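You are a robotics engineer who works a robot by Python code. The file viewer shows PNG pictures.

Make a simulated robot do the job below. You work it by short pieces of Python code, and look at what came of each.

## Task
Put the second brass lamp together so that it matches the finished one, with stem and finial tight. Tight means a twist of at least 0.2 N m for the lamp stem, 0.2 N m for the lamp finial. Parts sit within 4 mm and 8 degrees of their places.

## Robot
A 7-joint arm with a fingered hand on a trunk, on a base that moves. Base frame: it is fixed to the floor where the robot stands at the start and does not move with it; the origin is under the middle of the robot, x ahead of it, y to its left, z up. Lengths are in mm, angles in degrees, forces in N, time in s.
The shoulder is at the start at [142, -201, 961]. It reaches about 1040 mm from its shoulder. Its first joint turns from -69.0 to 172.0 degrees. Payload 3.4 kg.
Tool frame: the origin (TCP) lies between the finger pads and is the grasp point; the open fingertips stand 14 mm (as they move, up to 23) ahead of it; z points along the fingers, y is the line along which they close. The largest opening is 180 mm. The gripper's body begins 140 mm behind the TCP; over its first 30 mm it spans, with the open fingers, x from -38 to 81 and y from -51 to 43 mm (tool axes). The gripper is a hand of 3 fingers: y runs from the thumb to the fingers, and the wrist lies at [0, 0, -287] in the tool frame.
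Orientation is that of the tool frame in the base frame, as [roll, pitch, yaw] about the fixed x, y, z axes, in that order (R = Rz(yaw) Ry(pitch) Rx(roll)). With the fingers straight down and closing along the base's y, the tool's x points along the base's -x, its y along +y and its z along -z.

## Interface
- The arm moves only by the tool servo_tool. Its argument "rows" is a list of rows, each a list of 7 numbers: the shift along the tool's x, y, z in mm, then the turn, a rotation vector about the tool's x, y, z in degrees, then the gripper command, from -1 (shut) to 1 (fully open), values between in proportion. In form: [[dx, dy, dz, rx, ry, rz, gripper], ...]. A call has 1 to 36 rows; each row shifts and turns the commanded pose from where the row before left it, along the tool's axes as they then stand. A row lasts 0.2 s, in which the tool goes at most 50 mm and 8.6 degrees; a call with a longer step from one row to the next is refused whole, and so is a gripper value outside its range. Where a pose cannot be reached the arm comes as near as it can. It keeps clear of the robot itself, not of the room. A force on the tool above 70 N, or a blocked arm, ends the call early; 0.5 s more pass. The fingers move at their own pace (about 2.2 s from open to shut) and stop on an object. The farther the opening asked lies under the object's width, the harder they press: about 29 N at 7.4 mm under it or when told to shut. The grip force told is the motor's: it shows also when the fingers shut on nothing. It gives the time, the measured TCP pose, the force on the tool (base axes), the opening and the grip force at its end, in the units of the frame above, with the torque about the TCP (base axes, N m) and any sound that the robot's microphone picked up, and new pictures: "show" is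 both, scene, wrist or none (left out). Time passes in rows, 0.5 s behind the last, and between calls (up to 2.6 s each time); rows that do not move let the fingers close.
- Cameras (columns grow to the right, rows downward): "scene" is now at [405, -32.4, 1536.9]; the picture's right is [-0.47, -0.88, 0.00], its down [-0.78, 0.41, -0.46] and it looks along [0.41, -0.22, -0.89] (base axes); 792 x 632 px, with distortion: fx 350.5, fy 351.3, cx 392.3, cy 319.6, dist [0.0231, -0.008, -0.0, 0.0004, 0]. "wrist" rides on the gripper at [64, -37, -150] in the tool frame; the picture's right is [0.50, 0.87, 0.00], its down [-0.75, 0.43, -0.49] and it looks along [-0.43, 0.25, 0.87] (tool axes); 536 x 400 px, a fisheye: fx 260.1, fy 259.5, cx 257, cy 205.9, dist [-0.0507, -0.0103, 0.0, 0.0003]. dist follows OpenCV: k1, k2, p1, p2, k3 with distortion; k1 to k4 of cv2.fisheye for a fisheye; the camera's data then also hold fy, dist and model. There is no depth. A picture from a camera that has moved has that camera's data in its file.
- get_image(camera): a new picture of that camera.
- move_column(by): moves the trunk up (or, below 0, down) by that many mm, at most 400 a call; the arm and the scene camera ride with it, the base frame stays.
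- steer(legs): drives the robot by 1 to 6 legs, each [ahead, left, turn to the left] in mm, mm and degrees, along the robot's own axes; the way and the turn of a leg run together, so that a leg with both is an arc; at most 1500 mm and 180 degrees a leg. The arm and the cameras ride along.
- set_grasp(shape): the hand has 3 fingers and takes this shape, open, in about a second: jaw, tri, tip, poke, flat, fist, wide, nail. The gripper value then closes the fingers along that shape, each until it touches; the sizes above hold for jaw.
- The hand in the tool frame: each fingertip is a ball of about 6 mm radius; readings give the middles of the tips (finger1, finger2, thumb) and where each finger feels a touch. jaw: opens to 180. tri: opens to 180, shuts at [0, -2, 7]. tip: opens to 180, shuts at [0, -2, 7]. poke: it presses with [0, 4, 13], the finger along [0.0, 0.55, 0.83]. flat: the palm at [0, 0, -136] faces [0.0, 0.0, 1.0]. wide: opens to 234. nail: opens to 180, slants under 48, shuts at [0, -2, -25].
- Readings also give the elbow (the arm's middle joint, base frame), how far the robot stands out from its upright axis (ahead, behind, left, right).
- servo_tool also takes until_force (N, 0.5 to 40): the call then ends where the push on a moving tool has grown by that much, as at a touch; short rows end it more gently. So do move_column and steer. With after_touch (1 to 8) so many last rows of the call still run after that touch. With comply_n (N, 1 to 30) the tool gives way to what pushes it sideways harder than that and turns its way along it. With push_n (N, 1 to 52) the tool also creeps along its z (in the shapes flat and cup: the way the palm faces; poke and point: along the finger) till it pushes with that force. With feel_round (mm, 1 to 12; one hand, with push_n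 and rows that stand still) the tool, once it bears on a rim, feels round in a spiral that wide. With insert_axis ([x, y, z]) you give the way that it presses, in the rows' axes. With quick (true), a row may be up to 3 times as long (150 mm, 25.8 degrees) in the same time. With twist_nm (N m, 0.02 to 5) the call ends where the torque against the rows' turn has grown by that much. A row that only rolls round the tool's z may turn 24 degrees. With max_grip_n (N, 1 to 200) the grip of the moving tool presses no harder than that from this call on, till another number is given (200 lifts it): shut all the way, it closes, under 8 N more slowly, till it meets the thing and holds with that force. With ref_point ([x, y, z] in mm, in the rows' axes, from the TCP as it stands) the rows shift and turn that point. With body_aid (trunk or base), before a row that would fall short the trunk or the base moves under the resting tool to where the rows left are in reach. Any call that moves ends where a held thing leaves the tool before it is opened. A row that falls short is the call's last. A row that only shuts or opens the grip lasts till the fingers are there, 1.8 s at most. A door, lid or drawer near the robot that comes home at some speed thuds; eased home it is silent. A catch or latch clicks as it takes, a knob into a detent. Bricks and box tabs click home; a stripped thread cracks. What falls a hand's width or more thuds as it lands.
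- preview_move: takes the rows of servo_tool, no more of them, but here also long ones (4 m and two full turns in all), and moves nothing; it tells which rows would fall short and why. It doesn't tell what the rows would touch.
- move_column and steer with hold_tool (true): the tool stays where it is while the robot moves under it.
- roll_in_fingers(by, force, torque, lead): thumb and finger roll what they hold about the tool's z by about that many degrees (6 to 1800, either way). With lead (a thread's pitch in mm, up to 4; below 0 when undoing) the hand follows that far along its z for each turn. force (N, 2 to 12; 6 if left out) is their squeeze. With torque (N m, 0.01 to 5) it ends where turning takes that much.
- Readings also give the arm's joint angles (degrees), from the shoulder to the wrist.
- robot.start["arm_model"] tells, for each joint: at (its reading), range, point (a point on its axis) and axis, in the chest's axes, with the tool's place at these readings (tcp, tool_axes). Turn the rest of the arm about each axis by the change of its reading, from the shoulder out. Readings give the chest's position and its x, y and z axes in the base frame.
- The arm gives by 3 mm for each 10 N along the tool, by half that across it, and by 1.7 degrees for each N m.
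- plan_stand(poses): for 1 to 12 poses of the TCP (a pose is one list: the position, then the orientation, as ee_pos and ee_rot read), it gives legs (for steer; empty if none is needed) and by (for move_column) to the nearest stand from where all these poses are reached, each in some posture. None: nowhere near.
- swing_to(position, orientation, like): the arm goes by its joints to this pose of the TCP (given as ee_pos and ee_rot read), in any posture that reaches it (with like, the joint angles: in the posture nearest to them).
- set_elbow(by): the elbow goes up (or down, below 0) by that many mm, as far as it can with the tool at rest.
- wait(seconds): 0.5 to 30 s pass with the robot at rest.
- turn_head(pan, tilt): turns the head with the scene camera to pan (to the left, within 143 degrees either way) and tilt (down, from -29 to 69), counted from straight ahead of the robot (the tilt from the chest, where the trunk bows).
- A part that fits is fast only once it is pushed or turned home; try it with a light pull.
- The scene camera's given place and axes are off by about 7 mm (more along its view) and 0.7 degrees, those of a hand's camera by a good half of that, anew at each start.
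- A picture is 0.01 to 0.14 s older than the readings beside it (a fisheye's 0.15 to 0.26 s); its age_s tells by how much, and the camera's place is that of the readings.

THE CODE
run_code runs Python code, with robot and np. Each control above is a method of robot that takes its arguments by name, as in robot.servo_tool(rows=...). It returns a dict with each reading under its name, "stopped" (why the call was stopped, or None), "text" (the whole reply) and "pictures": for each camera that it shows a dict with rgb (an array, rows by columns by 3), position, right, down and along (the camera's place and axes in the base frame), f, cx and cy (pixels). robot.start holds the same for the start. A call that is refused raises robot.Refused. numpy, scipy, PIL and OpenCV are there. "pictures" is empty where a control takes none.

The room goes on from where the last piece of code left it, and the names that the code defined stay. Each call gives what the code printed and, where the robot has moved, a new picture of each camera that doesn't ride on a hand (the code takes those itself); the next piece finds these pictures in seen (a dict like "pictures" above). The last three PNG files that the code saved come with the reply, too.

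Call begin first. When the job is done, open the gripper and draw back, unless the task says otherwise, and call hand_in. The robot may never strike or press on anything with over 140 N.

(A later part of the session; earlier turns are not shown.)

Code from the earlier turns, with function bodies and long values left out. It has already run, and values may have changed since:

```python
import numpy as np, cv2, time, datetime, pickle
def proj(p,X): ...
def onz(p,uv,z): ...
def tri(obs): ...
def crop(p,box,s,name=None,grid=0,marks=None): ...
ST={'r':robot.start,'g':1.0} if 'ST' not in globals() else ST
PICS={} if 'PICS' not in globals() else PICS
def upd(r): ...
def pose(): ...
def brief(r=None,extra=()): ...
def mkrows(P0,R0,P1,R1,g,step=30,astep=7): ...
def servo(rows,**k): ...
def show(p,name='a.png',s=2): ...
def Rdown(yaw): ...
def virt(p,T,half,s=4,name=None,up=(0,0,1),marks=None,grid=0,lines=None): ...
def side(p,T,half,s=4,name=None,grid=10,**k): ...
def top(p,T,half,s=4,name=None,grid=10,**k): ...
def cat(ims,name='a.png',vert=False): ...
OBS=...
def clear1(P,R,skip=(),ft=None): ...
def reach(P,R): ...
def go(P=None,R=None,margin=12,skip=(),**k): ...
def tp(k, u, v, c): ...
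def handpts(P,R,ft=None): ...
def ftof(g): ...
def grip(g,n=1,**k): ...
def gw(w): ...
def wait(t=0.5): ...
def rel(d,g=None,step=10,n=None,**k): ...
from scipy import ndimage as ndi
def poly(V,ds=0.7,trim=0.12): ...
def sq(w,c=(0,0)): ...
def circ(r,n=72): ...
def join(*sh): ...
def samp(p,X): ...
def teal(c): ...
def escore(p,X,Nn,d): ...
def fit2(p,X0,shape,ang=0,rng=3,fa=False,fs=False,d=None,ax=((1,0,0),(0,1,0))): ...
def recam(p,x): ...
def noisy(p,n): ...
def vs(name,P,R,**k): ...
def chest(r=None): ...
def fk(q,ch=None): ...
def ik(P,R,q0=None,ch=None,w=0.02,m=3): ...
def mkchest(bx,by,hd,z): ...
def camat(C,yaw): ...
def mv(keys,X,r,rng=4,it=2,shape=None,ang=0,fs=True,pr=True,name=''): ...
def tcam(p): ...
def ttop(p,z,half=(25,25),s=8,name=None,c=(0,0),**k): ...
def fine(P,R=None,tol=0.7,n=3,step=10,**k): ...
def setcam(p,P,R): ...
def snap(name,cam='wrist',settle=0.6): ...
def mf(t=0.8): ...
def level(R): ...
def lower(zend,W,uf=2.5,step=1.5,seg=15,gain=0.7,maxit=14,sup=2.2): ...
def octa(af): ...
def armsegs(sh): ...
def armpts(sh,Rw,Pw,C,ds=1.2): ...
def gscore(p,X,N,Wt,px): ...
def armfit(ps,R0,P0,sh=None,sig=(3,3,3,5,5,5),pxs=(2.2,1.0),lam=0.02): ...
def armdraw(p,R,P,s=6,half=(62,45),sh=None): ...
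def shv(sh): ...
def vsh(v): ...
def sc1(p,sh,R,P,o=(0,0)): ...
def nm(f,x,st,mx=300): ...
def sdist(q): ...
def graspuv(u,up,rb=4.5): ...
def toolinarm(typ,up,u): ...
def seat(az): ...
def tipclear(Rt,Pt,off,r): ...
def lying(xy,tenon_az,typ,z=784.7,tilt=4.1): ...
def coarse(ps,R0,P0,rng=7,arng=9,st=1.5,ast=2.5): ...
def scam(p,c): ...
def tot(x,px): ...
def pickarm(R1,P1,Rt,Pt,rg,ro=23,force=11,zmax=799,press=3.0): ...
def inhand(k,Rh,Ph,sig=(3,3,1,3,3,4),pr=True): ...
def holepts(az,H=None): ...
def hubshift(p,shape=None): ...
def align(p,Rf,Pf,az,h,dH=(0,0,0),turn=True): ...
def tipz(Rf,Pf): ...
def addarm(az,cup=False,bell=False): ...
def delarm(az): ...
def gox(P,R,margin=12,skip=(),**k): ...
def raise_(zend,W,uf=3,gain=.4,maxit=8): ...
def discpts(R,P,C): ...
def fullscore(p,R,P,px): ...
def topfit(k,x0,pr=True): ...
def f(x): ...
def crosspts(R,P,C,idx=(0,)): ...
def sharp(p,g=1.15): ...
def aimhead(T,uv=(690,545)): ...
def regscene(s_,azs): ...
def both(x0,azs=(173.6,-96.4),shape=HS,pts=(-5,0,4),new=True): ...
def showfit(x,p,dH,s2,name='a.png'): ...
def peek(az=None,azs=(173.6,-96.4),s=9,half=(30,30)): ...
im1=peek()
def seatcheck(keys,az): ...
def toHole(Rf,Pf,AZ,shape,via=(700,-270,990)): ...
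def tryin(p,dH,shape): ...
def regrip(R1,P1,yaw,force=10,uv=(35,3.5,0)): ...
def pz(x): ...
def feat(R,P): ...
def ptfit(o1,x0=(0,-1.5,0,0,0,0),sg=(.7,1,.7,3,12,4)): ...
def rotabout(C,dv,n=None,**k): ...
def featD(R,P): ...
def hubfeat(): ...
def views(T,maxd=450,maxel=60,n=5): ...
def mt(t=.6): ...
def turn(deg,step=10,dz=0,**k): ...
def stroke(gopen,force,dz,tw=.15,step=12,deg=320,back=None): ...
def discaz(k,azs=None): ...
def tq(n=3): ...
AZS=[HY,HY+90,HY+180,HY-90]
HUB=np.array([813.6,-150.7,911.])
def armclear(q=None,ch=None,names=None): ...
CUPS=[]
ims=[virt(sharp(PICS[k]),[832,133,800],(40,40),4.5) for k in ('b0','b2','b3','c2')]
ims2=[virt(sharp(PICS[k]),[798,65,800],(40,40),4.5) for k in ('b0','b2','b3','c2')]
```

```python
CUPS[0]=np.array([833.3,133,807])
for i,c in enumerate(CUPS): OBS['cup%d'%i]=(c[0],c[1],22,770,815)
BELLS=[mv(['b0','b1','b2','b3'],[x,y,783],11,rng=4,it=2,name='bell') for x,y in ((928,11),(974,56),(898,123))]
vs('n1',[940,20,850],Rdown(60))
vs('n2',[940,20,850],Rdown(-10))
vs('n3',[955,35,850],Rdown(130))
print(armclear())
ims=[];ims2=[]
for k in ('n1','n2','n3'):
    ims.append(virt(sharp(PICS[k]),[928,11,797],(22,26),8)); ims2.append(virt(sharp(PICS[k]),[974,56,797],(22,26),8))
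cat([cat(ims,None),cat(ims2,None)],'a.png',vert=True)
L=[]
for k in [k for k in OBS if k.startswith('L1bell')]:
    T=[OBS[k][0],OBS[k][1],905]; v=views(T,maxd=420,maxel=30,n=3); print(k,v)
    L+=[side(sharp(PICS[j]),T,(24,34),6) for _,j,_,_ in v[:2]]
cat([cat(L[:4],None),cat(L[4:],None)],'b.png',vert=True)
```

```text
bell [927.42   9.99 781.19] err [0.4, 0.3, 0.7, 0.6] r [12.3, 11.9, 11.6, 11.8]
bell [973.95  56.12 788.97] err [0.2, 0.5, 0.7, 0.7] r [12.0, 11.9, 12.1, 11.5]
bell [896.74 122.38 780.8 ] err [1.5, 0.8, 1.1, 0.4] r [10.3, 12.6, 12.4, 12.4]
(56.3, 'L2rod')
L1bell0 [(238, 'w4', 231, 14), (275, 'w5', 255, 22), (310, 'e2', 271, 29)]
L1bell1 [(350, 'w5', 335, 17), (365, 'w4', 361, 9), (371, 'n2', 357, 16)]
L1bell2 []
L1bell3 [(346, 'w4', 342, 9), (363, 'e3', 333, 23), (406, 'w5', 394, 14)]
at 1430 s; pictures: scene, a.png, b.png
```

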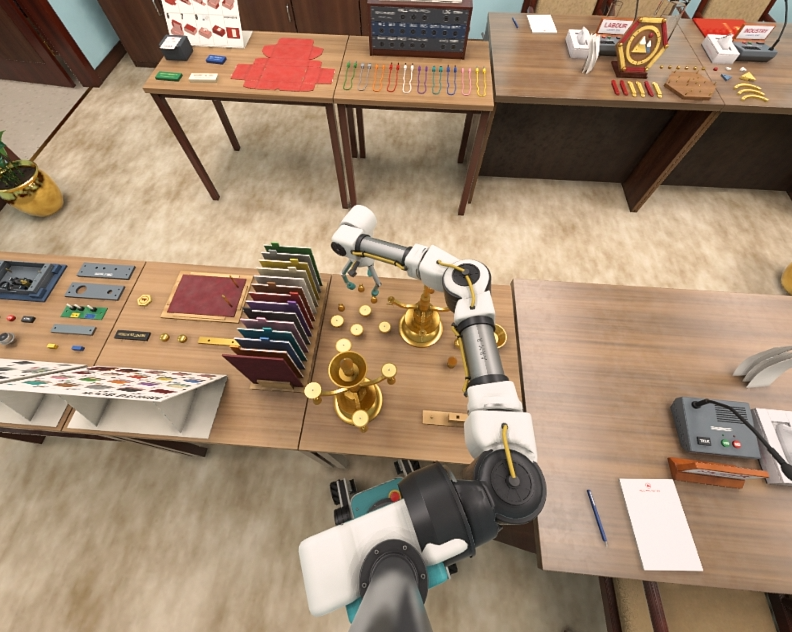

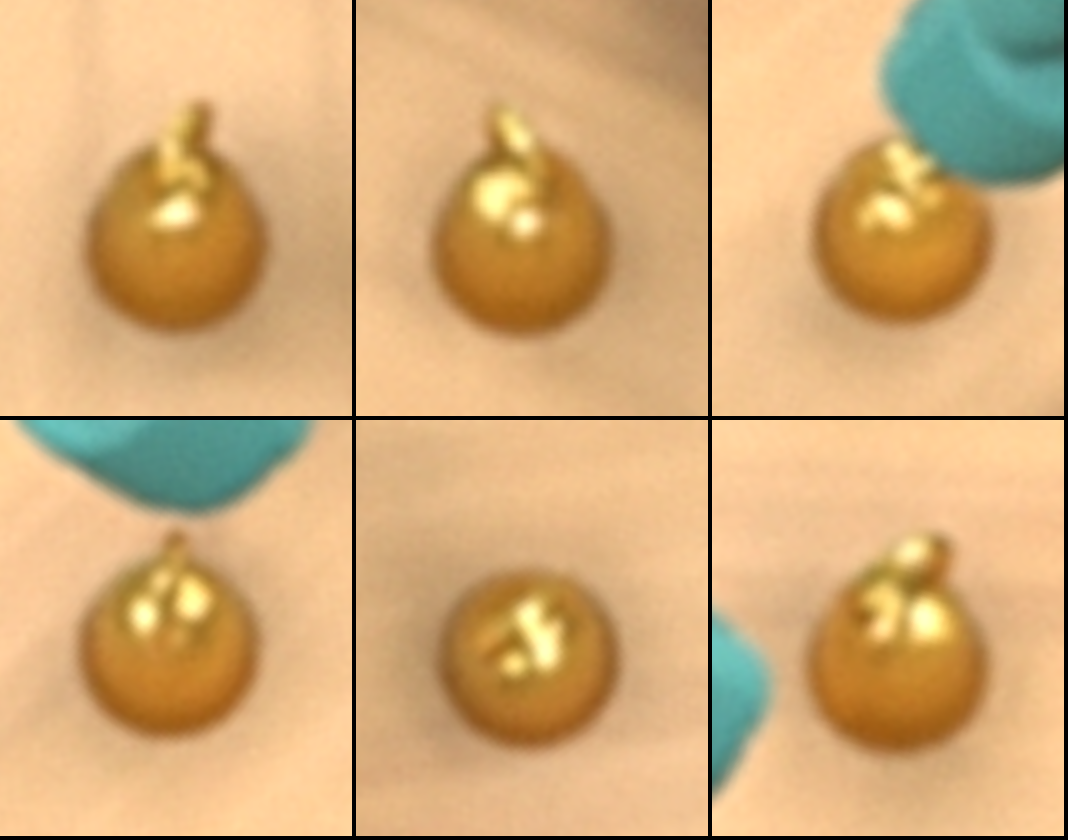

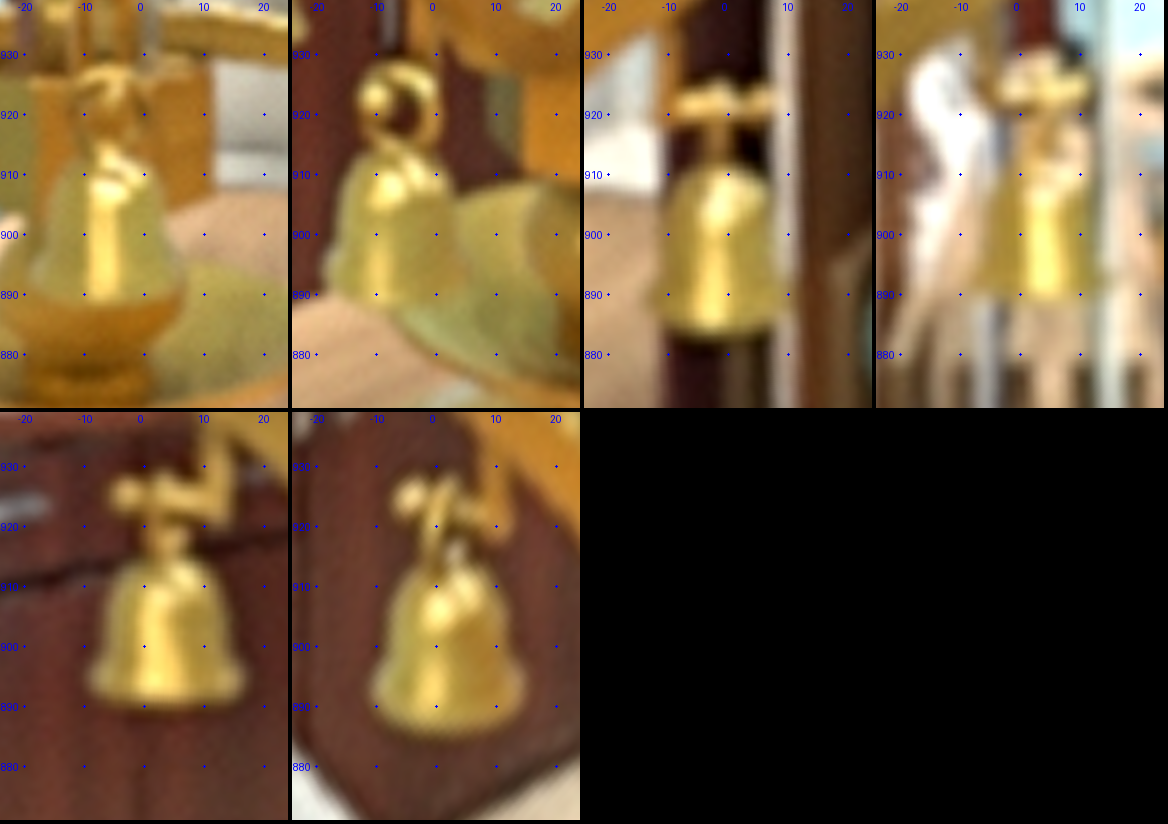

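```python
BP=dict(prof=[(0,12),(2,12),(5,10.2),(15,8.7),(19,7),(22,3)],zc=28.,Rr=6.,rw=1.1)
def bellpts(C,az,R=np.eye(3),bp=None):
    bp=bp or BP; a=np.linspace(0,2*np.pi,32,endpoint=False)
    rings=[np.c_[r*np.cos(a),r*np.sin(a),0*a+z]@R.T+C for z,r in bp['prof']]
    e=np.array([np.cos(np.radians(az)),np.sin(np.radians(az)),0])
    T=(np.outer(np.cos(a),e)*bp['Rr']+np.outer(np.sin(a),[0,0,1])*bp['Rr']+[0,0,bp['zc']])@R.T+C
    return rings,T
def bellmask(p,C,az,box,S=6,R=np.eye(3),bp=None):
    bp=bp or BP; rings,T=bellpts(C,az,R,bp); x0,y0,x1,y1=box; im=np.zeros(((y1-y0)*S,(x1-x0)*S),np.uint8)
    f=lambda X:np.round(((proj(p,X)-[x0,y0]+.5)*S-.5)*16).astype(np.int32)
    U=[f(r) for r in rings]
    for a,b in zip(U,U[1:]): cv2.fillConvexPoly(im,cv2.convexHull(np.vstack([a,b])),255,shift=4)
    th=2*bp['rw']*p['f']/np.linalg.norm(C+R@[0,0,28]-p['position'])*S
    cv2.polylines(im,[f(T)],True,255,int(round(th)),shift=4)
    m=cv2.resize(im.astype(np.float32)/255,(x1-x0,y1-y0),interpolation=cv2.INTER_AREA); return cv2.GaussianBlur(m,(0,0),.9)
def brassy(p,box):
    x0,y0,x1,y1=box; f=p['rgb'][y0:y1,x0:x1].astype(np.float32)+1; bad=teal(f.reshape(-1,3)).reshape(f.shape[:2])|(f[...,0]<f[...,1])&(f[...,0]<200)
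    ch=np.dstack([f[...,1]/f[...,0],f[...,2]/f[...,0]]); bd=np.ones(bad.shape,bool); bd[3:-3,3:-3]=False
    t=np.median(ch[bd&~bad],0); d=np.linalg.norm(ch-t,axis=2)
    return np.clip((d-.03)/.2,0,1),~ndi.binary_dilation(bad,iterations=3)
def bellfit(keys,C0,free=False,name='a.png'):
    C0=np.array([C0[0],C0[1],780.]); D=[]
    for k in keys:
        p=PICS[k]; r,T=bellpts(C0,0); U=proj(p,np.vstack(r+[T,bellpts(C0,90)[1]])); box=(int(U[:,0].min()-9),int(U[:,1].min()-9),int(U[:,0].max()+10),int(U[:,1].max()+10))
        if box[0]<0 or box[1]<0 or box[3]>400: continue
        b,ok=brassy(p,box); g=lambda x:(((bellmask(p,C0+[x[0],x[1],0],45,box,S=4)-b)*ok)**2).sum()
        x=nm(g,[0,0],[1.5,1.5],80); D.append((k,p,box,b,ok,C0+[*x,0]))
    A=np.arange(0,180,5); E=np.array([[(((bellmask(p,C,a,box)-b)*ok)**2).sum() for a in A] for k,p,box,b,ok,C in D])
    Es=ndi.gaussian_filter1d(E.sum(0),1.2,mode='wrap'); i=Es.argmin(); a,b_,c=Es[i-1],Es[i],Es[(i+1)%36]; az=A[i]+5*(a-c)/(2*(a+c-2*b_))
    C=np.median([d[5] for d in D],0); print('bell',C,'az %.1f'%az,[(d[0],int(A[e.argmin()]),round(float(e.max()-e.min()),1)) for d,e in zip(D,E)])
    ims=[cat([virt(sharp(p),Ck+[0,0,18],(17,24),7,marks=m) for m in (None,np.vstack([bellpts(Ck,az)[1][::2],bellpts(Ck,az)[0][0][::3]]))],None,vert=True) for k,p,box,b,ok,Ck in D]
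    cat(ims,name); return C,az
B0=bellfit(['n1','n2','n3','b3','b2'],BELLS[0],name='a.png')
B1=bellfit(['n1','n2','n3','b2','b0'],BELLS[1],name='b.png')
```

```text
bell [927.3    9.52 780.  ] az 52.2 [('n1', 50, 26.4), ('n2', 60, 17.0), ('n3', 40, 6.4), ('b3', 45, 13.3), ('b2', 20, 4.9)]
bell [974.93  55.57 780.  ] az 117.6 [('n1', 120, 12.3), ('n2', 120, 0.8), ('n3', 115, 22.9), ('b2', 115, 2.8), ('b0', 120, 1.2)]
at 1430 s; pictures: a.png, b.png
```

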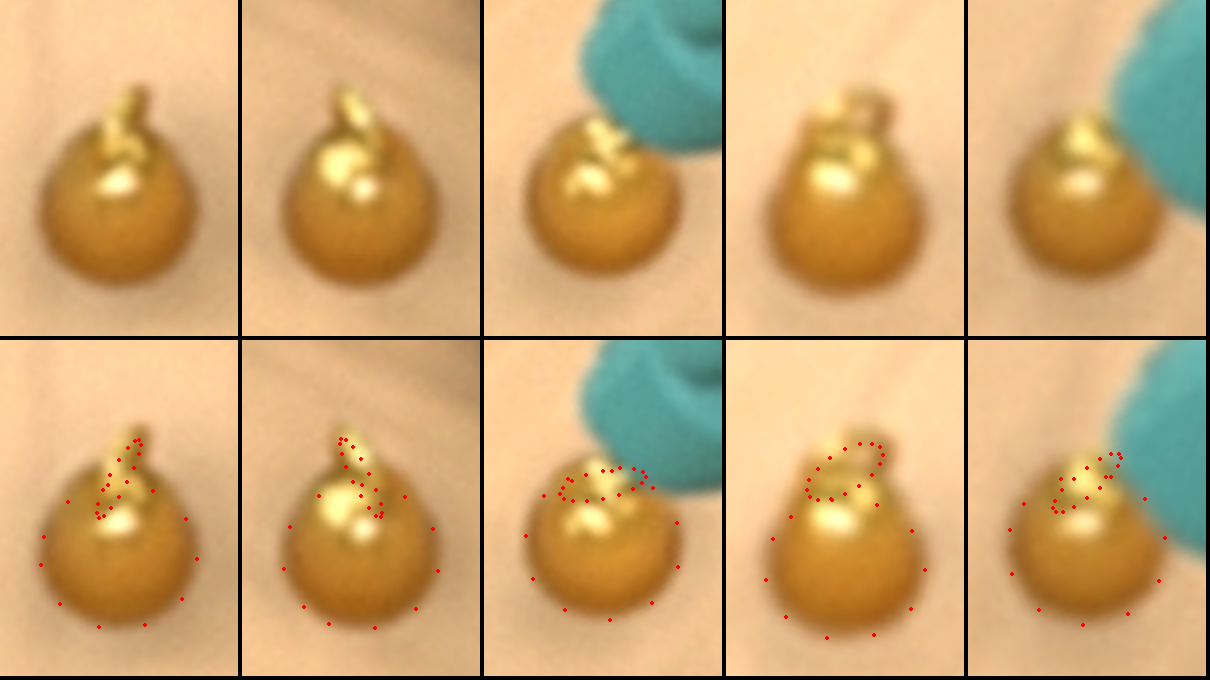

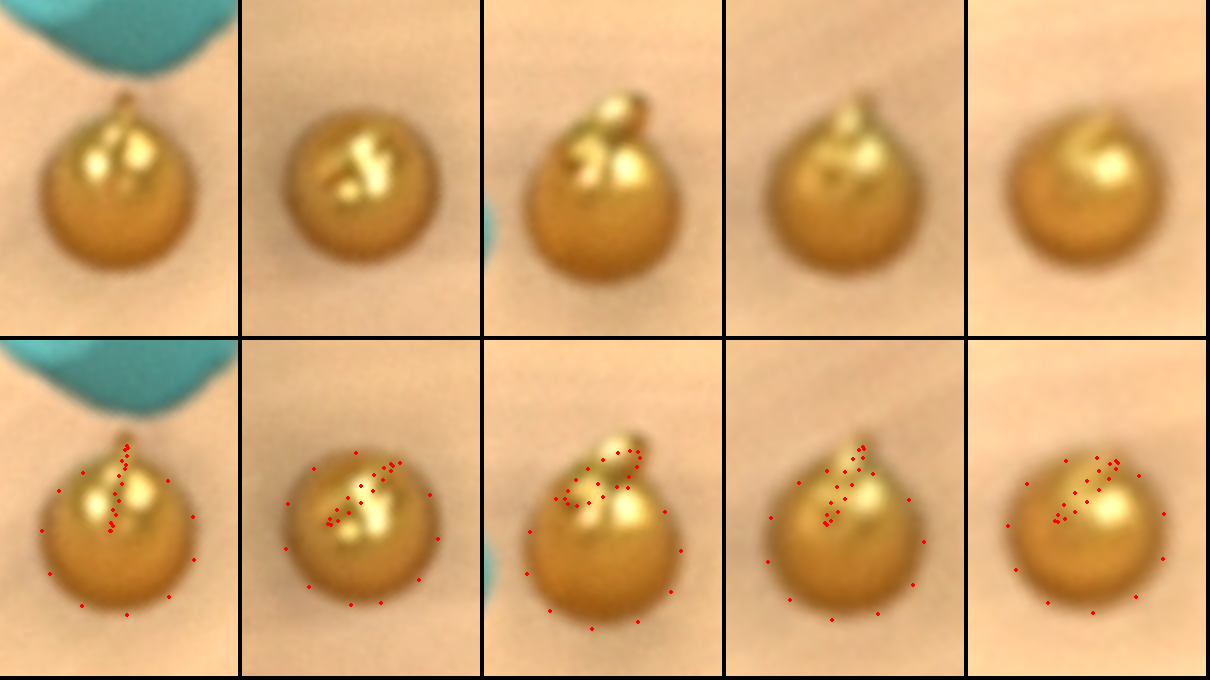

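```python
def bellshape(items):
    D=[]
    for k,(C,az) in items:
        p=PICS[k]; r,T=bellpts(C,0); U=proj(p,np.vstack(r+[T,bellpts(C,90)[1]])); box=(int(U[:,0].min()-9),int(U[:,1].min()-9),int(U[:,0].max()+10),int(U[:,1].max()+10))
        b,ok=brassy(p,box); x=nm(lambda x:(((bellmask(p,C+[x[0],x[1],0],az,box,S=4)-b)*ok)**2).sum(),[0,0],[1,1],60); D.append((p,box,b,ok,C+[*x,0],az))
    for Rr in (5.5,6,6.5,7):
        print(Rr,[round(float(sum((((bellmask(p,C,az,box,bp=dict(BP,zc=zc,Rr=Rr))-b)*ok)**2).sum() for p,box,b,ok,C,az in D)),1) for zc in (27,28,29,30,31,32)])
bellshape([('n1',B0),('n2',B0),('b3',B0),('n1',B1),('n3',B1)])
BP['zc']=29.3
for i,B in enumerate((B0,B1)): OBS['bell%d'%i]=(B[0][0],B[0][1],12,770,817)
OBS['bell2']=(897,123,12,770,817); OBS['bell3']=(963,-193,12,770,817)
vs('n4',[915,100,855],Rdown(170),margin=8)
vs('n5',[912,95,855],Rdown(240),margin=8)
vs('n6',[915,105,855],Rdown(-20+360) if False else Rdown(290),margin=8); print(ST['r']['joint angles'],armclear())
B2=bellfit(['n4','n5','n6','n2'],BELLS[2],name='a.png')
```

```text
5.5 [115.7, 113.0, 113.3, 116.6, 123.8, 134.3]
6 [110.7, 110.1, 112.9, 119.0, 128.8, 141.9]
6.5 [109.3, 111.2, 116.9, 125.9, 138.2, 153.2]
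7 [111.6, 116.7, 125.0, 136.9, 150.8, 166.5]
[89.0, 18.0, -100.5, 66.8, 91.2, -78.0, -132.8] (65.3, 'folders3')
bell [897.09 122.86 780.  ] az 92.0 [('n4', 95, 20.6), ('n5', 90, 23.8), ('n6', 95, 31.3), ('n2', 0, 0.0)]
at 1439 s; pictures: scene, a.png
```

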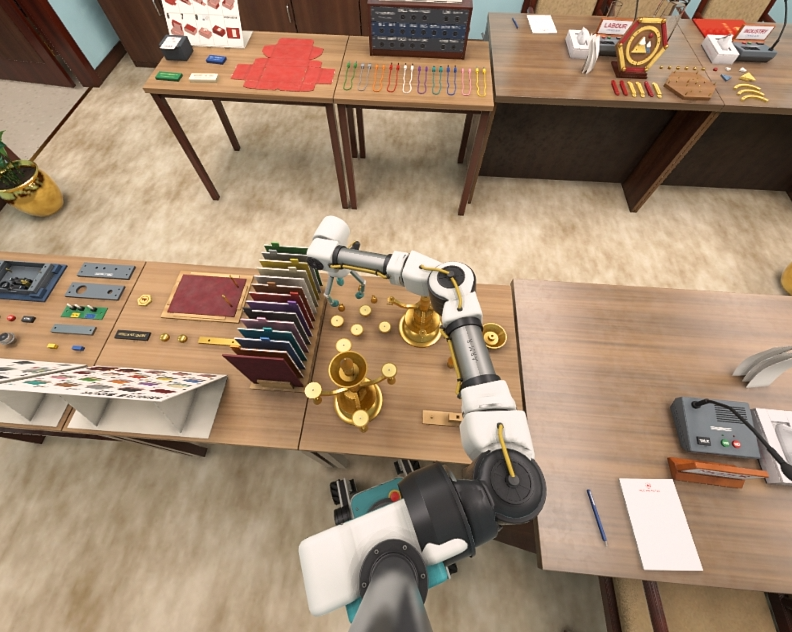

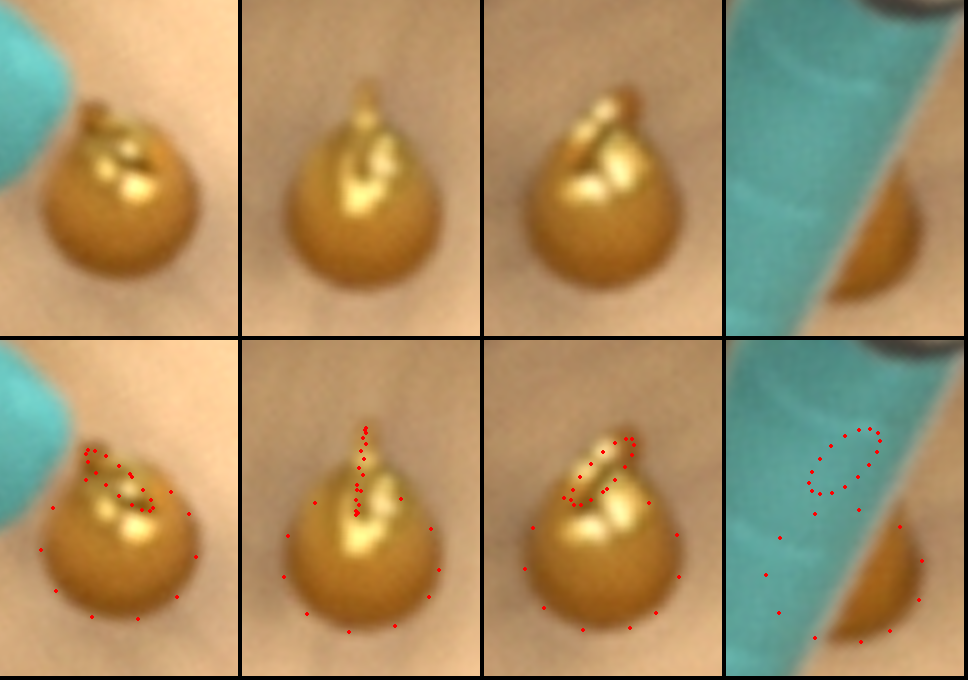

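```python
BP['zc']=28.8
def U_(a): return np.array([np.cos(np.radians(a)),np.sin(np.radians(a)),0.])
def ballfit(keys,X,r=2.6,rng=4,pr=True,name=None):
    X=np.array(X,float)
    for it in range(2):
        ob=[]
        for k in keys:
            p=PICS[k]; a=X-p['position']; a/=np.linalg.norm(a); e1=np.cross(a,[0,0,1]); e1/=np.linalg.norm(e1); e2=np.cross(a,e1)
            X1=fit2(p,X,circ(r,36),rng=rng if it==0 else 1.5,ax=(e1,e2))[0]; ob.append((p,proj(p,X1)[0]))
        X,e=tri(ob)
    if pr: print('ball',X,e,'r %.1f az %.1f'%(np.hypot(*(X-HUB)[:2]),np.degrees(np.arctan2(*(X-HUB)[1::-1]))))
    im=cat([virt(sharp(PICS[k]),X,(16,16),8,marks=[X]) for k in keys],name); return X,im
def hookguess(a): Ra,Pa=seat(a); return Pa+Ra@[91.5,9,0]
grip(gw(60),2); go([900,60,985],Rdown(290),quiet=True)
A=AZS[1]; H=hookguess(A)
vs('u1',H+U_(A)*35+[0,0,25],Rdown(113)); vs('u2',H+U_(A)*40+[0,0,25],Rdown(60)); vs('u3',H+U_(A)*35+[0,0,25],Rdown(0)); print(ST['r']['joint angles'],armclear())
HK={}; HK[1],im1=ballfit(['u1','u2','u3'],H)
go(H+U_(A)*40+[0,0,70],Rdown(0),quiet=True); go([940,-40,1010],Rdown(100),quiet=True)
A=AZS[0]; H=hookguess(A); go(H+U_(A)*35+[0,0,85],Rdown(200),quiet=True); print(armclear())
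vs('u4',H+U_(A)*35+[0,0,25],Rdown(263)); vs('u5',H+U_(A)*40+[0,0,25],Rdown(315)); print(ST['r']['joint angles'],armclear())
go(H+U_(A)*35+[0,0,25],Rdown(200),quiet=True);go(H+U_(A)*35+[0,0,25],Rdown(100),quiet=True,margin=5); vs('u6',H+U_(A)*35+[0,0,25],Rdown(23),margin=5)
HK[0],im0=ballfit(['u4','u5','u6'],H)
cat([im1,im0],'a.png',vert=True)
```

```text
Traceback (most recent call last):
  File "code186", line 16, in <module>
    vs('u1',H+U_(A)*35+[0,0,25],Rdown(113)); vs('u2',H+U_(A)*40+[0,0,25],Rdown(60)); vs('u3',H+U_(A)*35+[0,0,25],Rdown(0)); print(ST['r']['joint angles'],armclear())
    ~~^^^^^^^^^^^^^^^^^^^^^^^^^^^^^^^^^^^^^
Exception: too close (-1.6, 'arm83_8')
at 1441 s; pictures: scene
```

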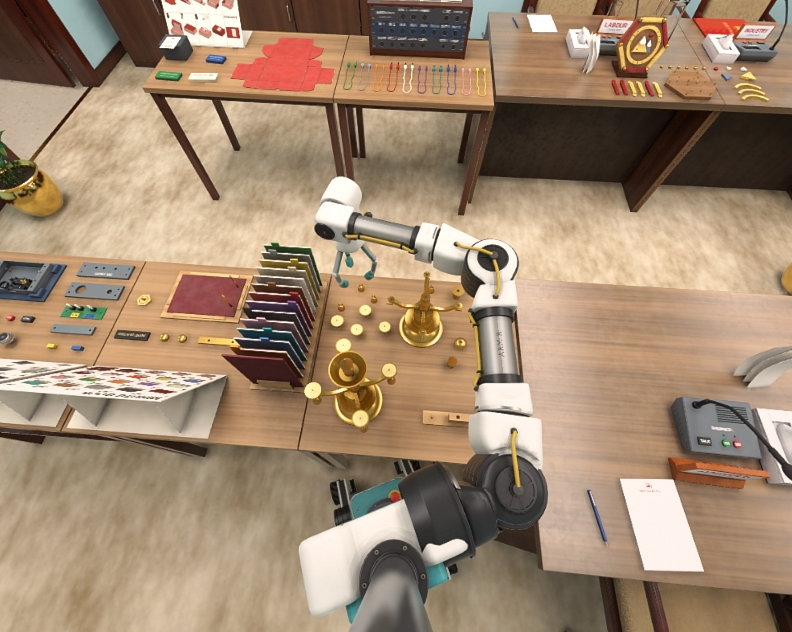

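```python
src='''
def yawnow():
    y=ST['r']['ee_rot'][2]; g=165-ST['r']['joint angles'][6]; return y+360*round((g-y)/360)
def pathclear(W,skip=(),ft=None):
    best=(1e9,None)
    for (A,a),(B,b) in zip(W,W[1:]):
        n=int(max(3,np.linalg.norm(B-A)/8,abs(b-a)/6))
        for s in np.linspace(0,1,n+1)[1:]: best=min(best,clear1(A+(B-A)*s,Rdown(a+(b-a)*s),skip,ft))
    return best
def pathrows(W,step,astep):
    rows=[]; R=pose()[1]
    for (A,a),(B,b) in zip(W,W[1:]):
        m=int(max(1,np.ceil(abs(b-a)/90)))
        for i in range(m):
            R1=Rdown(a+(b-a)*(i+1)/m); rows+=mkrows(A+(B-A)*i/m,R,A+(B-A)*(i+1)/m,R1,ST['g'],step,astep); R=R1
    return rows
def hop(P,yaw,margin=8,skip=(),zs=None,step=25,astep=8):
    P0=pose()[0]; y0=yawnow(); P=np.array(P,float); m=min(margin,clear1(P0,Rdown(y0),skip)[0]-.5); best=[]
    for z in (zs or [None,860,900,990,1015,1040,1110,1160]):
        if z is None: W=[(P0,y0),(P,yaw)]
        else:
            if z<min(P0[2],P[2])-1: continue
            W=[(P0,y0),(np.r_[P0[:2],max(z,P0[2])],y0),(np.r_[P[:2],max(z,P[2])],yaw),(P,yaw)]
            W=[w for i,w in enumerate(W) if i==0 or np.linalg.norm(w[0]-W[i-1][0])>.5 or abs(w[1]-W[i-1][1])>.1]
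        c=pathclear(W,skip); best.append((z,c))
        if c[0]>=m: break
    else: raise Exception('no way %s'%best)
    for i in range(len(W)-1):
        rows=pathrows([(pose()[0] if i==0 else W[i][0],W[i][1]),W[i+1]],step,astep)
        for j in range(0,len(rows),36):
            t=robot.preview_move(rows=rows[j:j+36])['text']
            if 'every row' not in t: raise Exception(t)
            r=servo(rows[j:j+36])
            if r['stopped']: raise Exception(r['stopped'])
    a=armclear()
    if a[0]<15: print('ARM NEAR',a)
def hs(name,P,yaw,**k): hop(P,yaw,**k); return snap(name)
'''
open('h23.py','w').write(src); exec(src)
A=AZS[1]; H=hookguess(A)
hs('u1',H+U_(A)*45+[0,0,25],113); hs('u2',H+U_(A)*65+[0,0,25],60); hs('u3',H+U_(A)*45+[0,0,25],3); print(ST['r']['joint angles'],armclear())
HK={}; HK[1],im1=ballfit(['u1','u2','u3'],H)
A=AZS[0]; H=hookguess(A)
hs('u6',H+U_(A)*45+[0,0,25],23); print(ST['r']['joint angles'],armclear())
hs('u5',H+U_(A)*45+[0,0,25],143); hs('u4',H+U_(A)*45+[0,0,25],263); print(ST['r']['joint angles'],armclear())
HK[0],im0=ballfit(['u4','u5','u6'],H)
cat([im1,im0],'a.png',vert=True)
```

```text
[102.3, 37.9, -107.7, 101.0, 95.6, -77.8, 166.4] (130.8, 'L2rod')
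ball [826.85 -43.7  910.6 ] [2.3, 1.4, 0.8] r 107.8 az 82.9
[99.0, 45.5, -103.4, 75.9, 96.0, -83.0, 115.0] (132.9, 'L2rod')
[91.1, 45.8, -91.2, 74.8, 89.7, -88.1, -125.6] (129.0, 'L2rod')
ball [ 922.15 -165.08  909.8 ] [1.6, 0.8, 2.1] r 109.5 az -7.5
at 1474 s; pictures: scene, a.png
```

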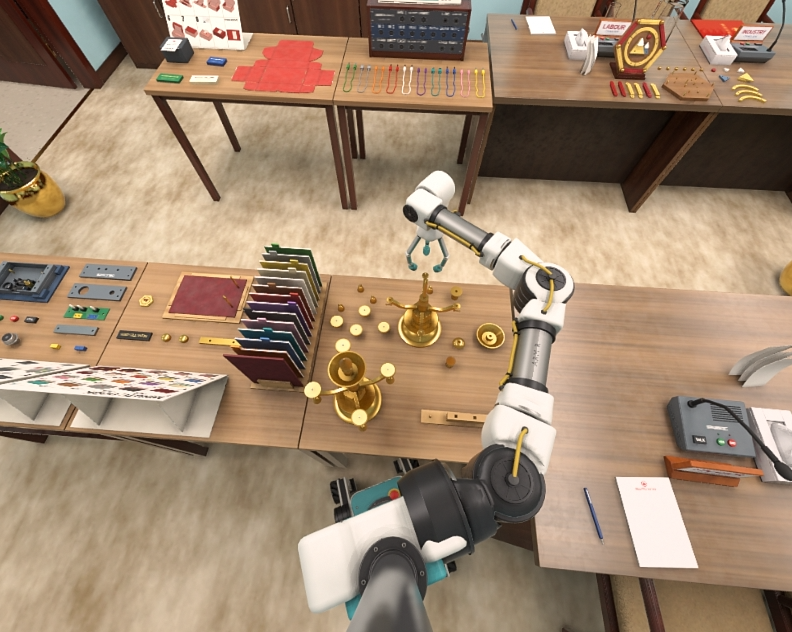

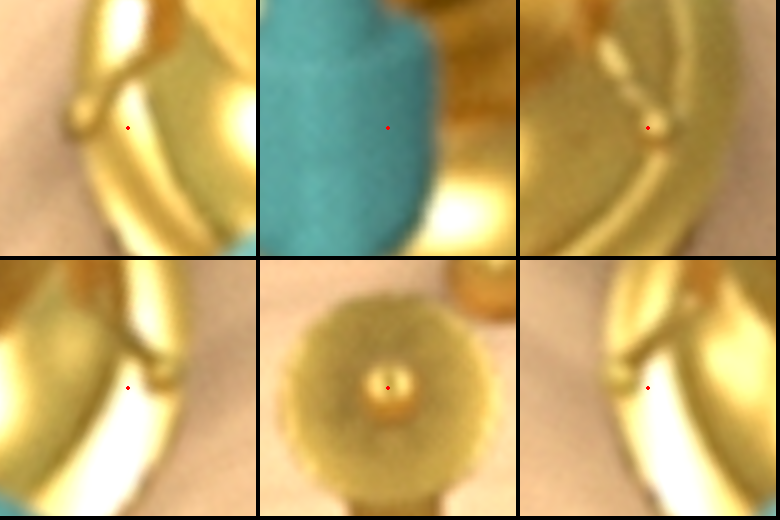

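```python
def vpx(p,T,half,s,ab):
    T=np.array(T,float); a=T-p['position']; a/=np.linalg.norm(a); rt=np.cross(a,[0,0,1]); rt/=np.linalg.norm(rt); u=np.cross(rt,a)
    return proj(p,T+rt*(ab[0]/s-half[0])+u*(half[1]-ab[1]/s))[0]
def vtri(T,half,s,picks):
    X,e=tri([(PICS[k],vpx(PICS[k],T,half,s,ab)) for k,ab in picks]); print(X,e,'r %.1f az %.1f'%(np.hypot(*(X-HUB)[:2]),np.degrees(np.arctan2(*(X-HUB)[1::-1])))); return X
H1=vtri(HK[1],(16,16),8,[('u1',(86,117)),('u3',(135,128))])
H0=vtri(HK[0],(16,16),8,[('u4',(163,113)),('u6',(100,115))])
for H,a in ((H0,AZS[0]),(H1,AZS[1])):
    print('guess',hookguess(a))
    ks=[k for k in PICS if k[0] in 'un' or k in('b0','b1','b2','b3')]
ims=[]
for H,ks in ((H1,('u1','u3','b3','b0','n1')),(H0,('u4','u6','u3','n1','u1'))):
    ims.append(cat([virt(sharp(PICS[k]),H,(18,18),8,marks=[H]) for k in ks],None))
cat(ims,'a.png',vert=True)
B3=bellfit(['u4','u5','u6'],[963,-193],name='b.png')
```

```text
[829.48 -38.5  919.28] [0.5, 0.5] r 113.3 az 81.9
[ 928.41 -165.27  921.65] [0.1, 0.1] r 115.7 az -7.2
guess [ 926.48 -164.36  920.  ]
guess [827.26 -37.82 920.  ]
bell [ 961.73 -196.39  780.  ] az 33.8 [('u4', 135, 0.1), ('u5', 90, 1.8), ('u6', 35, 6.1)]
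at 1474 s; pictures: a.png, b.png
```

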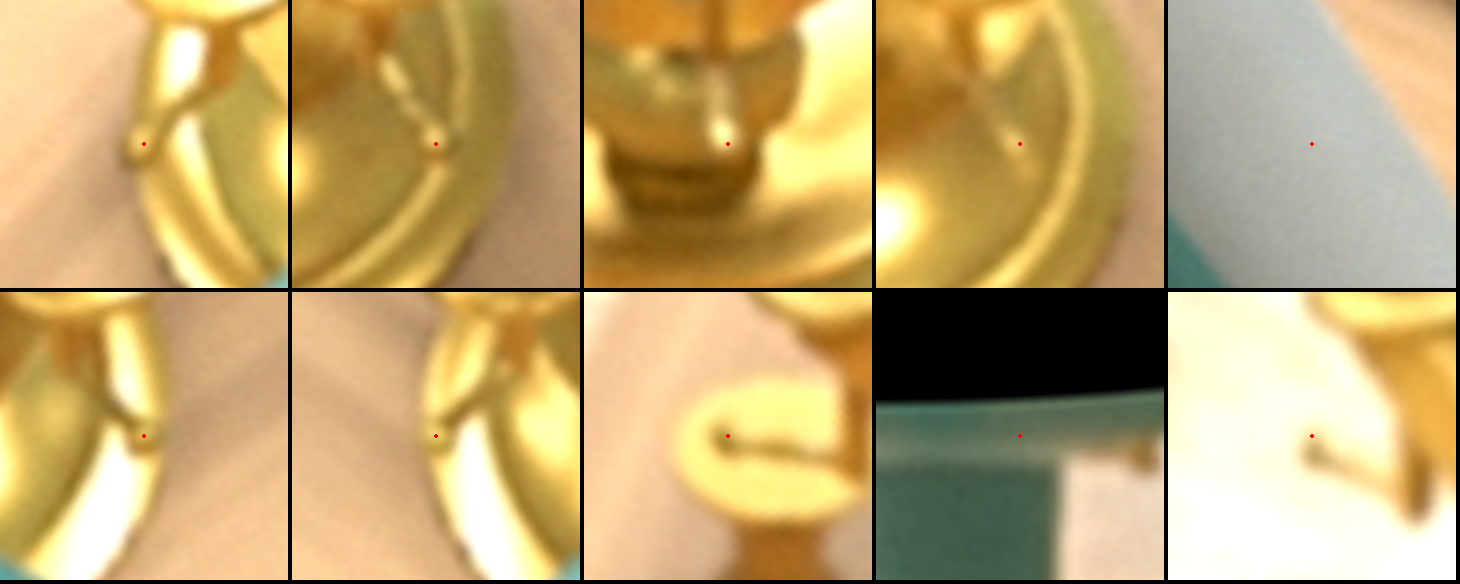

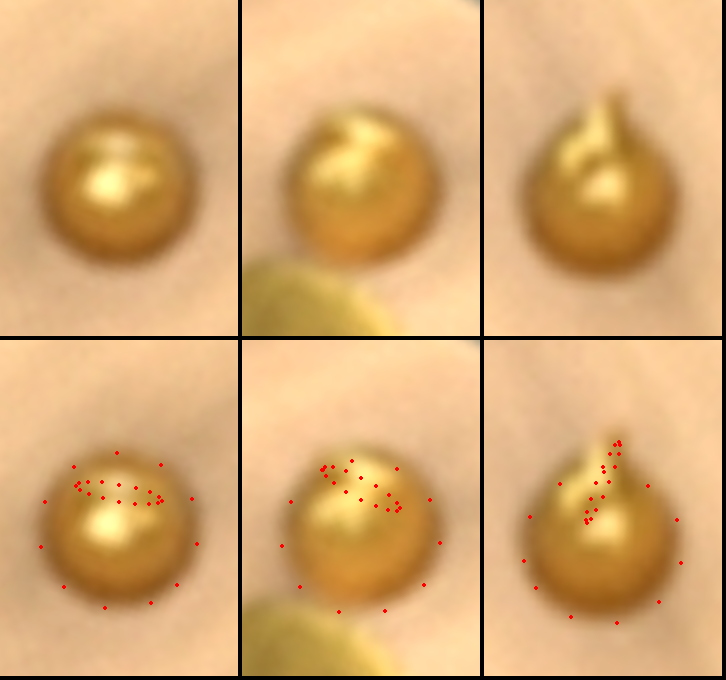

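```python
HK={0:np.array([927.8,-165.3,920.2]),1:np.array([829.5,-38.3,919.7])}
def bellxy(p,C0,az):
    C0=np.array([C0[0],C0[1],780.]); r,T=bellpts(C0,az); U=proj(p,np.vstack(r+[T])); box=(int(U[:,0].min()-9),int(U[:,1].min()-9),int(U[:,0].max()+10),int(U[:,1].max()+10))
    b,ok=brassy(p,box); x=nm(lambda x:(((bellmask(p,C0+[x[0],x[1],0],az,box,S=4)-b)*ok)**2).sum(),[0,0],[1.5,1.5],80); return C0+[*x,0]
def bellover(i,B,yaw,w=38):
    C,az=B; grip(gw(w),2); hop([C[0],C[1],832],yaw,skip=('bell%d'%i,),margin=5); p=snap('t'); P,R=p['tcp']; X=bellxy(p,C,az); print('bell',X,'d',X-P,ST['r']['joint angles'],armclear())
    print('clear',clear1([X[0],X[1],797],R,skip=('bell%d'%i,)))
    rel([*(X-P)[:2],0],n=1); r=rel([0,0,797.5-P[2]],step=3,until_force=2.2); brief(extra=('touch',))
    p=snap('g0'); P,R=p['tcp']; X=bellxy(p,X,az); print('bell',X,'in tool',R.T@(X-P))
    cat([crop(sharp(PICS[k]),(205,120,315,230),5,marks=np.vstack([bellpts(X,az)[1][::2],bellpts(X,az)[0][0][::3]])) for k in ('t','g0')],'a.png'); return X
B0=(B0[0],53.5)
X=bellover(0,B0,233.5)
```

```text
bell [927.14   8.78 780.  ] d [ -0.87  -3.61 -51.06] [82.4, 29.2, -93.4, 73.3, 84.0, -79.8, -80.1] (21.2, 'L2rod')
clear (12.6, 'cup1')
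t 1484.7 pos [927.1, 8.1, 797.6] rot [179.8, 0.2, -126.7] F [0.2, -0.1, 0.2] T [0.02, -0.01, -0.01] w 36.8 gf 0.2   ('touch', None)
bell [927.88   8.22 780.  ] in tool [-0.43  0.17 17.12]
at 1485 s; pictures: scene, a.png
```

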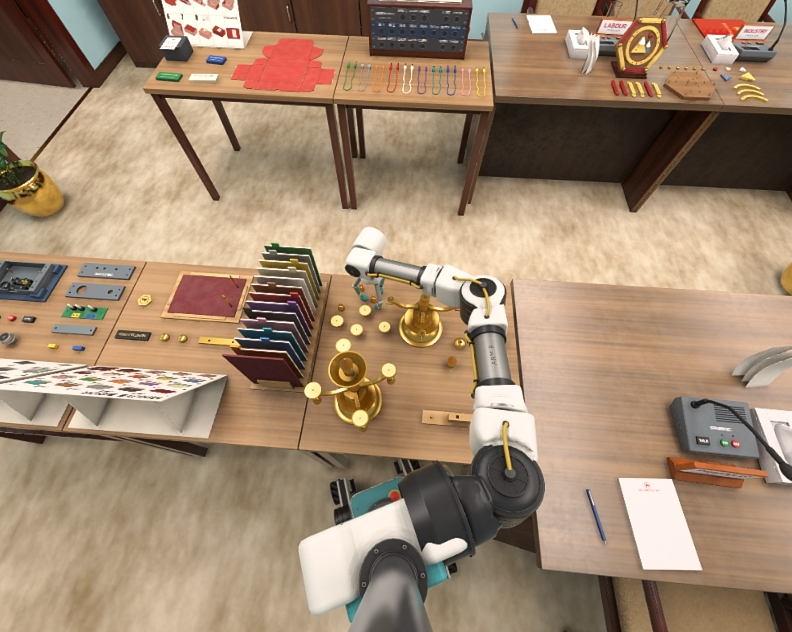

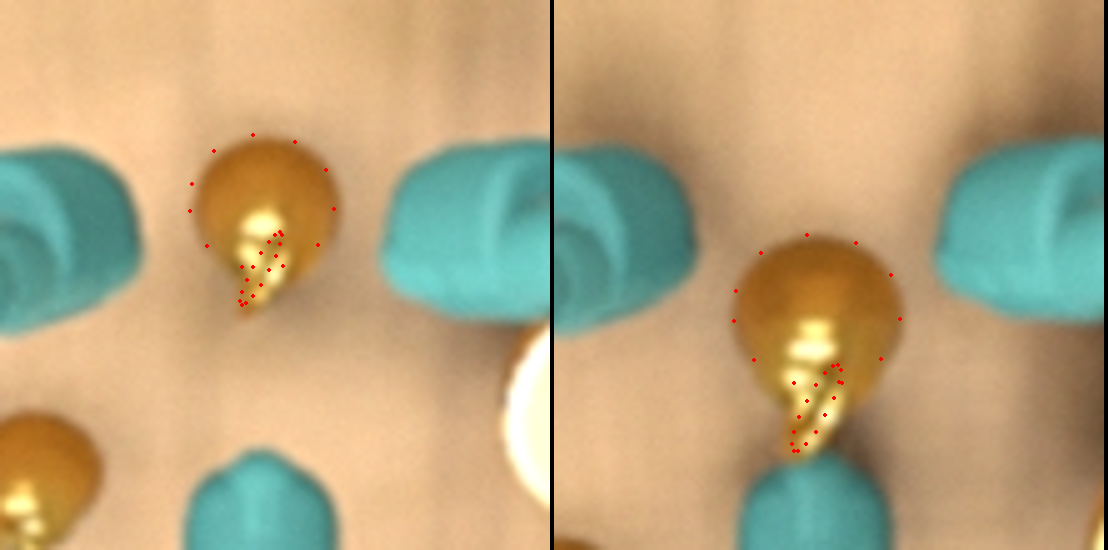

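```python
def bellgrip(X,az,force=5):
    P,R=pose(); p=PICS['g0']; P0,R0=p['tcp']; d=X-P0; rel([d[0],d[1],0],n=1,g=gw(28)); grip(gw(28),1)
    grip(-1,1,max_grip_n=force); grip(-1,4); brief(extra=('touch','fingertips','mean force'))
    p=snap('g1',settle=0); P1,R1=p['tcp']; zb=(P1[2]+P0[2])/2-780
    rel([0,0,45],step=5); p=snap('g2'); brief(extra=('touch',)); print(mf(.6),'zb',zb)
    Rb=R1.T; Cb=np.array([0,0,zb])
    M=lambda:np.vstack([bellpts(Cb,az,Rb)[1][::2],bellpts(Cb,az,Rb)[0][0][::3]])
    cat([crop(sharp(tcam(PICS[k])),(220,145,300,230),6,marks=m) for k,m in (('g1',None),('g2',None),('g2',M()))],'a.png')
    return Rb,Cb
Rb,Cb=bellgrip(X,B0[1])
```

```text
t 1489.5 pos [926.1, 9.9, 798.2] rot [179.8, 0.2, -126.7] F [0.2, -0.4, 1.0] T [0.02, 0.02, -0.01] w 17.8 gf 4.9   ('touch', [[8.3, 4.5, 7.4], [-7.5, 4.0, 7.5], [-0.1, -11.0, 7.5]]) ('fingertips', [[12.2, 7.6, 6.6], [-12.7, 6.1, 6.8], [0.5, -16.0, 7.6]]) ('mean force', [-0.05, 0.13, 0.46])
t 1492.5 pos [926.3, 9.4, 842.7] rot [179.8, 0.2, -126.7] F [0.4, 0.3, 0.5] T [0.0, 0.02, 0.0] w 17.6 gf 4.6   ('touch', [[7.6, 4.2, 7.9], [-7.7, 3.4, 8.2], [0.1, -10.7, 7.7]])
[ 0.28  0.16 -0.03] zb 17.51192669626255
at 1493 s; pictures: scene, a.png
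```

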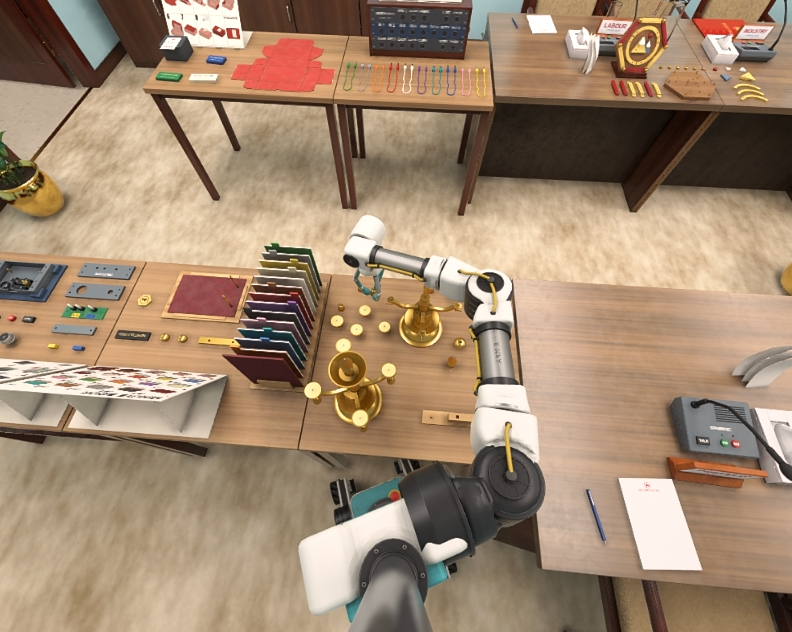

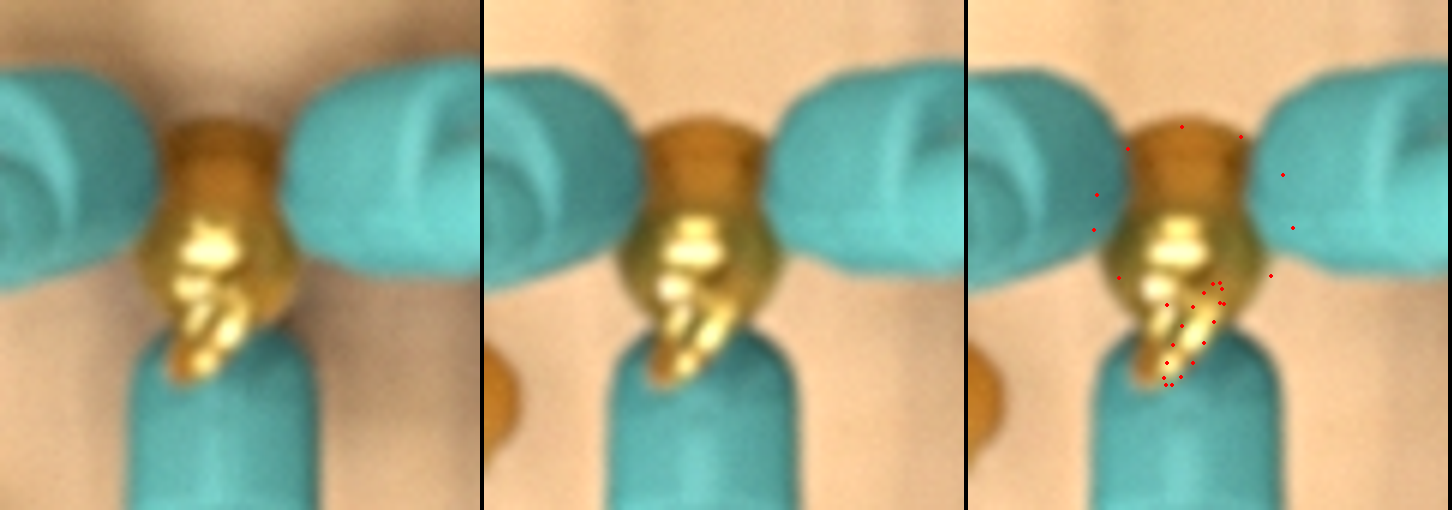

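```python
del OBS['bell0']
Cb=np.array([-.3,-1.7,17.5]); RC=Cb+[0,0,-BP['zc']]
def armskip(i): return tuple(k for k in OBS if k.startswith('arm%d_'%round(AZS[i])))
def ringat(i,out,yaw): return HK[i]+U_(AZS[i])*out-Rdown(yaw)@RC
def hookview(i,k,name='a.png'):
    p=PICS[k]; P,R=p['tcp']; C=P+R@RC; H=HK[i]; u=U_(AZS[i])
    ring=P+bellpts(Cb,BAZ,Rb)[1][::2]@R.T
    M=np.vstack([ring,[H,H-u*6,H-u*12,H-u*17]])
    e=C-H; print('ring-ball: out %.1f side %.1f up %.1f'%(e@u,e@np.cross([0,0,1],u),e[2]))
    return cat([crop(sharp(p),(205,135,315,245),6,grid=10,marks=m) for m in (None,M)],name)
BAZ=B0[1]; i=0; yaw=262.8
hop(ringat(0,40,yaw)+[0,0,0],yaw); print(armclear(),ST['r']['joint angles'])
print([clear1(ringat(0,o,yaw),Rdown(yaw)) for o in (20,10,0,-8)])
wait(.4); go(ringat(0,11,yaw),Rdown(yaw),step=5,margin=2,quiet=True)
snap('h1'); hookview(0,'h1'); brief(extra=('touch',))
```

```text
(98.3, 'L2rod') [84.9, 46.5, -86.3, 76.5, 85.0, -87.5, -124.7]
[(6.8, 'arm-7_9'), (3.0, 'arm-7_8'), (0.6, 'arm-7_8'), (0.7, 'arm-7_8')]
Traceback (most recent call last):
  File "code191", line 14, in <module>
    wait(.4); go(ringat(0,11,yaw),Rdown(yaw),step=5,margin=2,quiet=True)
    ~~~~^^^^
Refused: 0.4 is not a number from 0.5 to 30
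at 1499 s; pictures: scene
```

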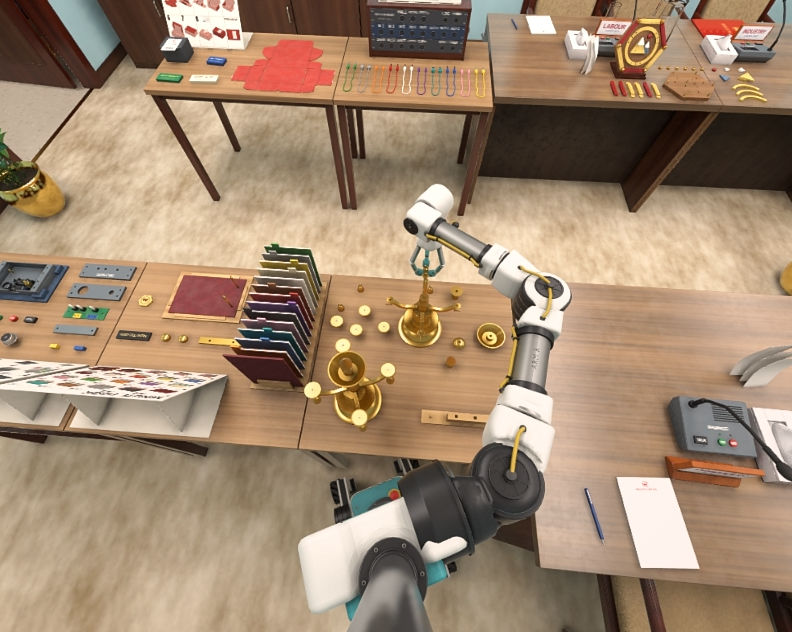

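```python
wait(.5); go(ringat(0,8,yaw),Rdown(yaw),step=5,margin=2,quiet=True,skip=armskip(0))
snap('h1'); hookview(0,'h1'); brief(extra=('touch',))
```

```text
ring-ball: out 7.9 side 1.9 up 0.3
t 1501.4 pos [934.3, -164.3, 909.1] rot [179.8, -0.3, -97.4] F [-0.5, 0.0, 0.0] T [-0.02, -0.02, 0.01] w 18.0 gf 4.9   ('touch', [[7.7, 4.5, 8.0], [-8.6, 2.7, 7.8], [0.3, -11.1, 7.8]])
at 1501 s; pictures: scene, a.png
```

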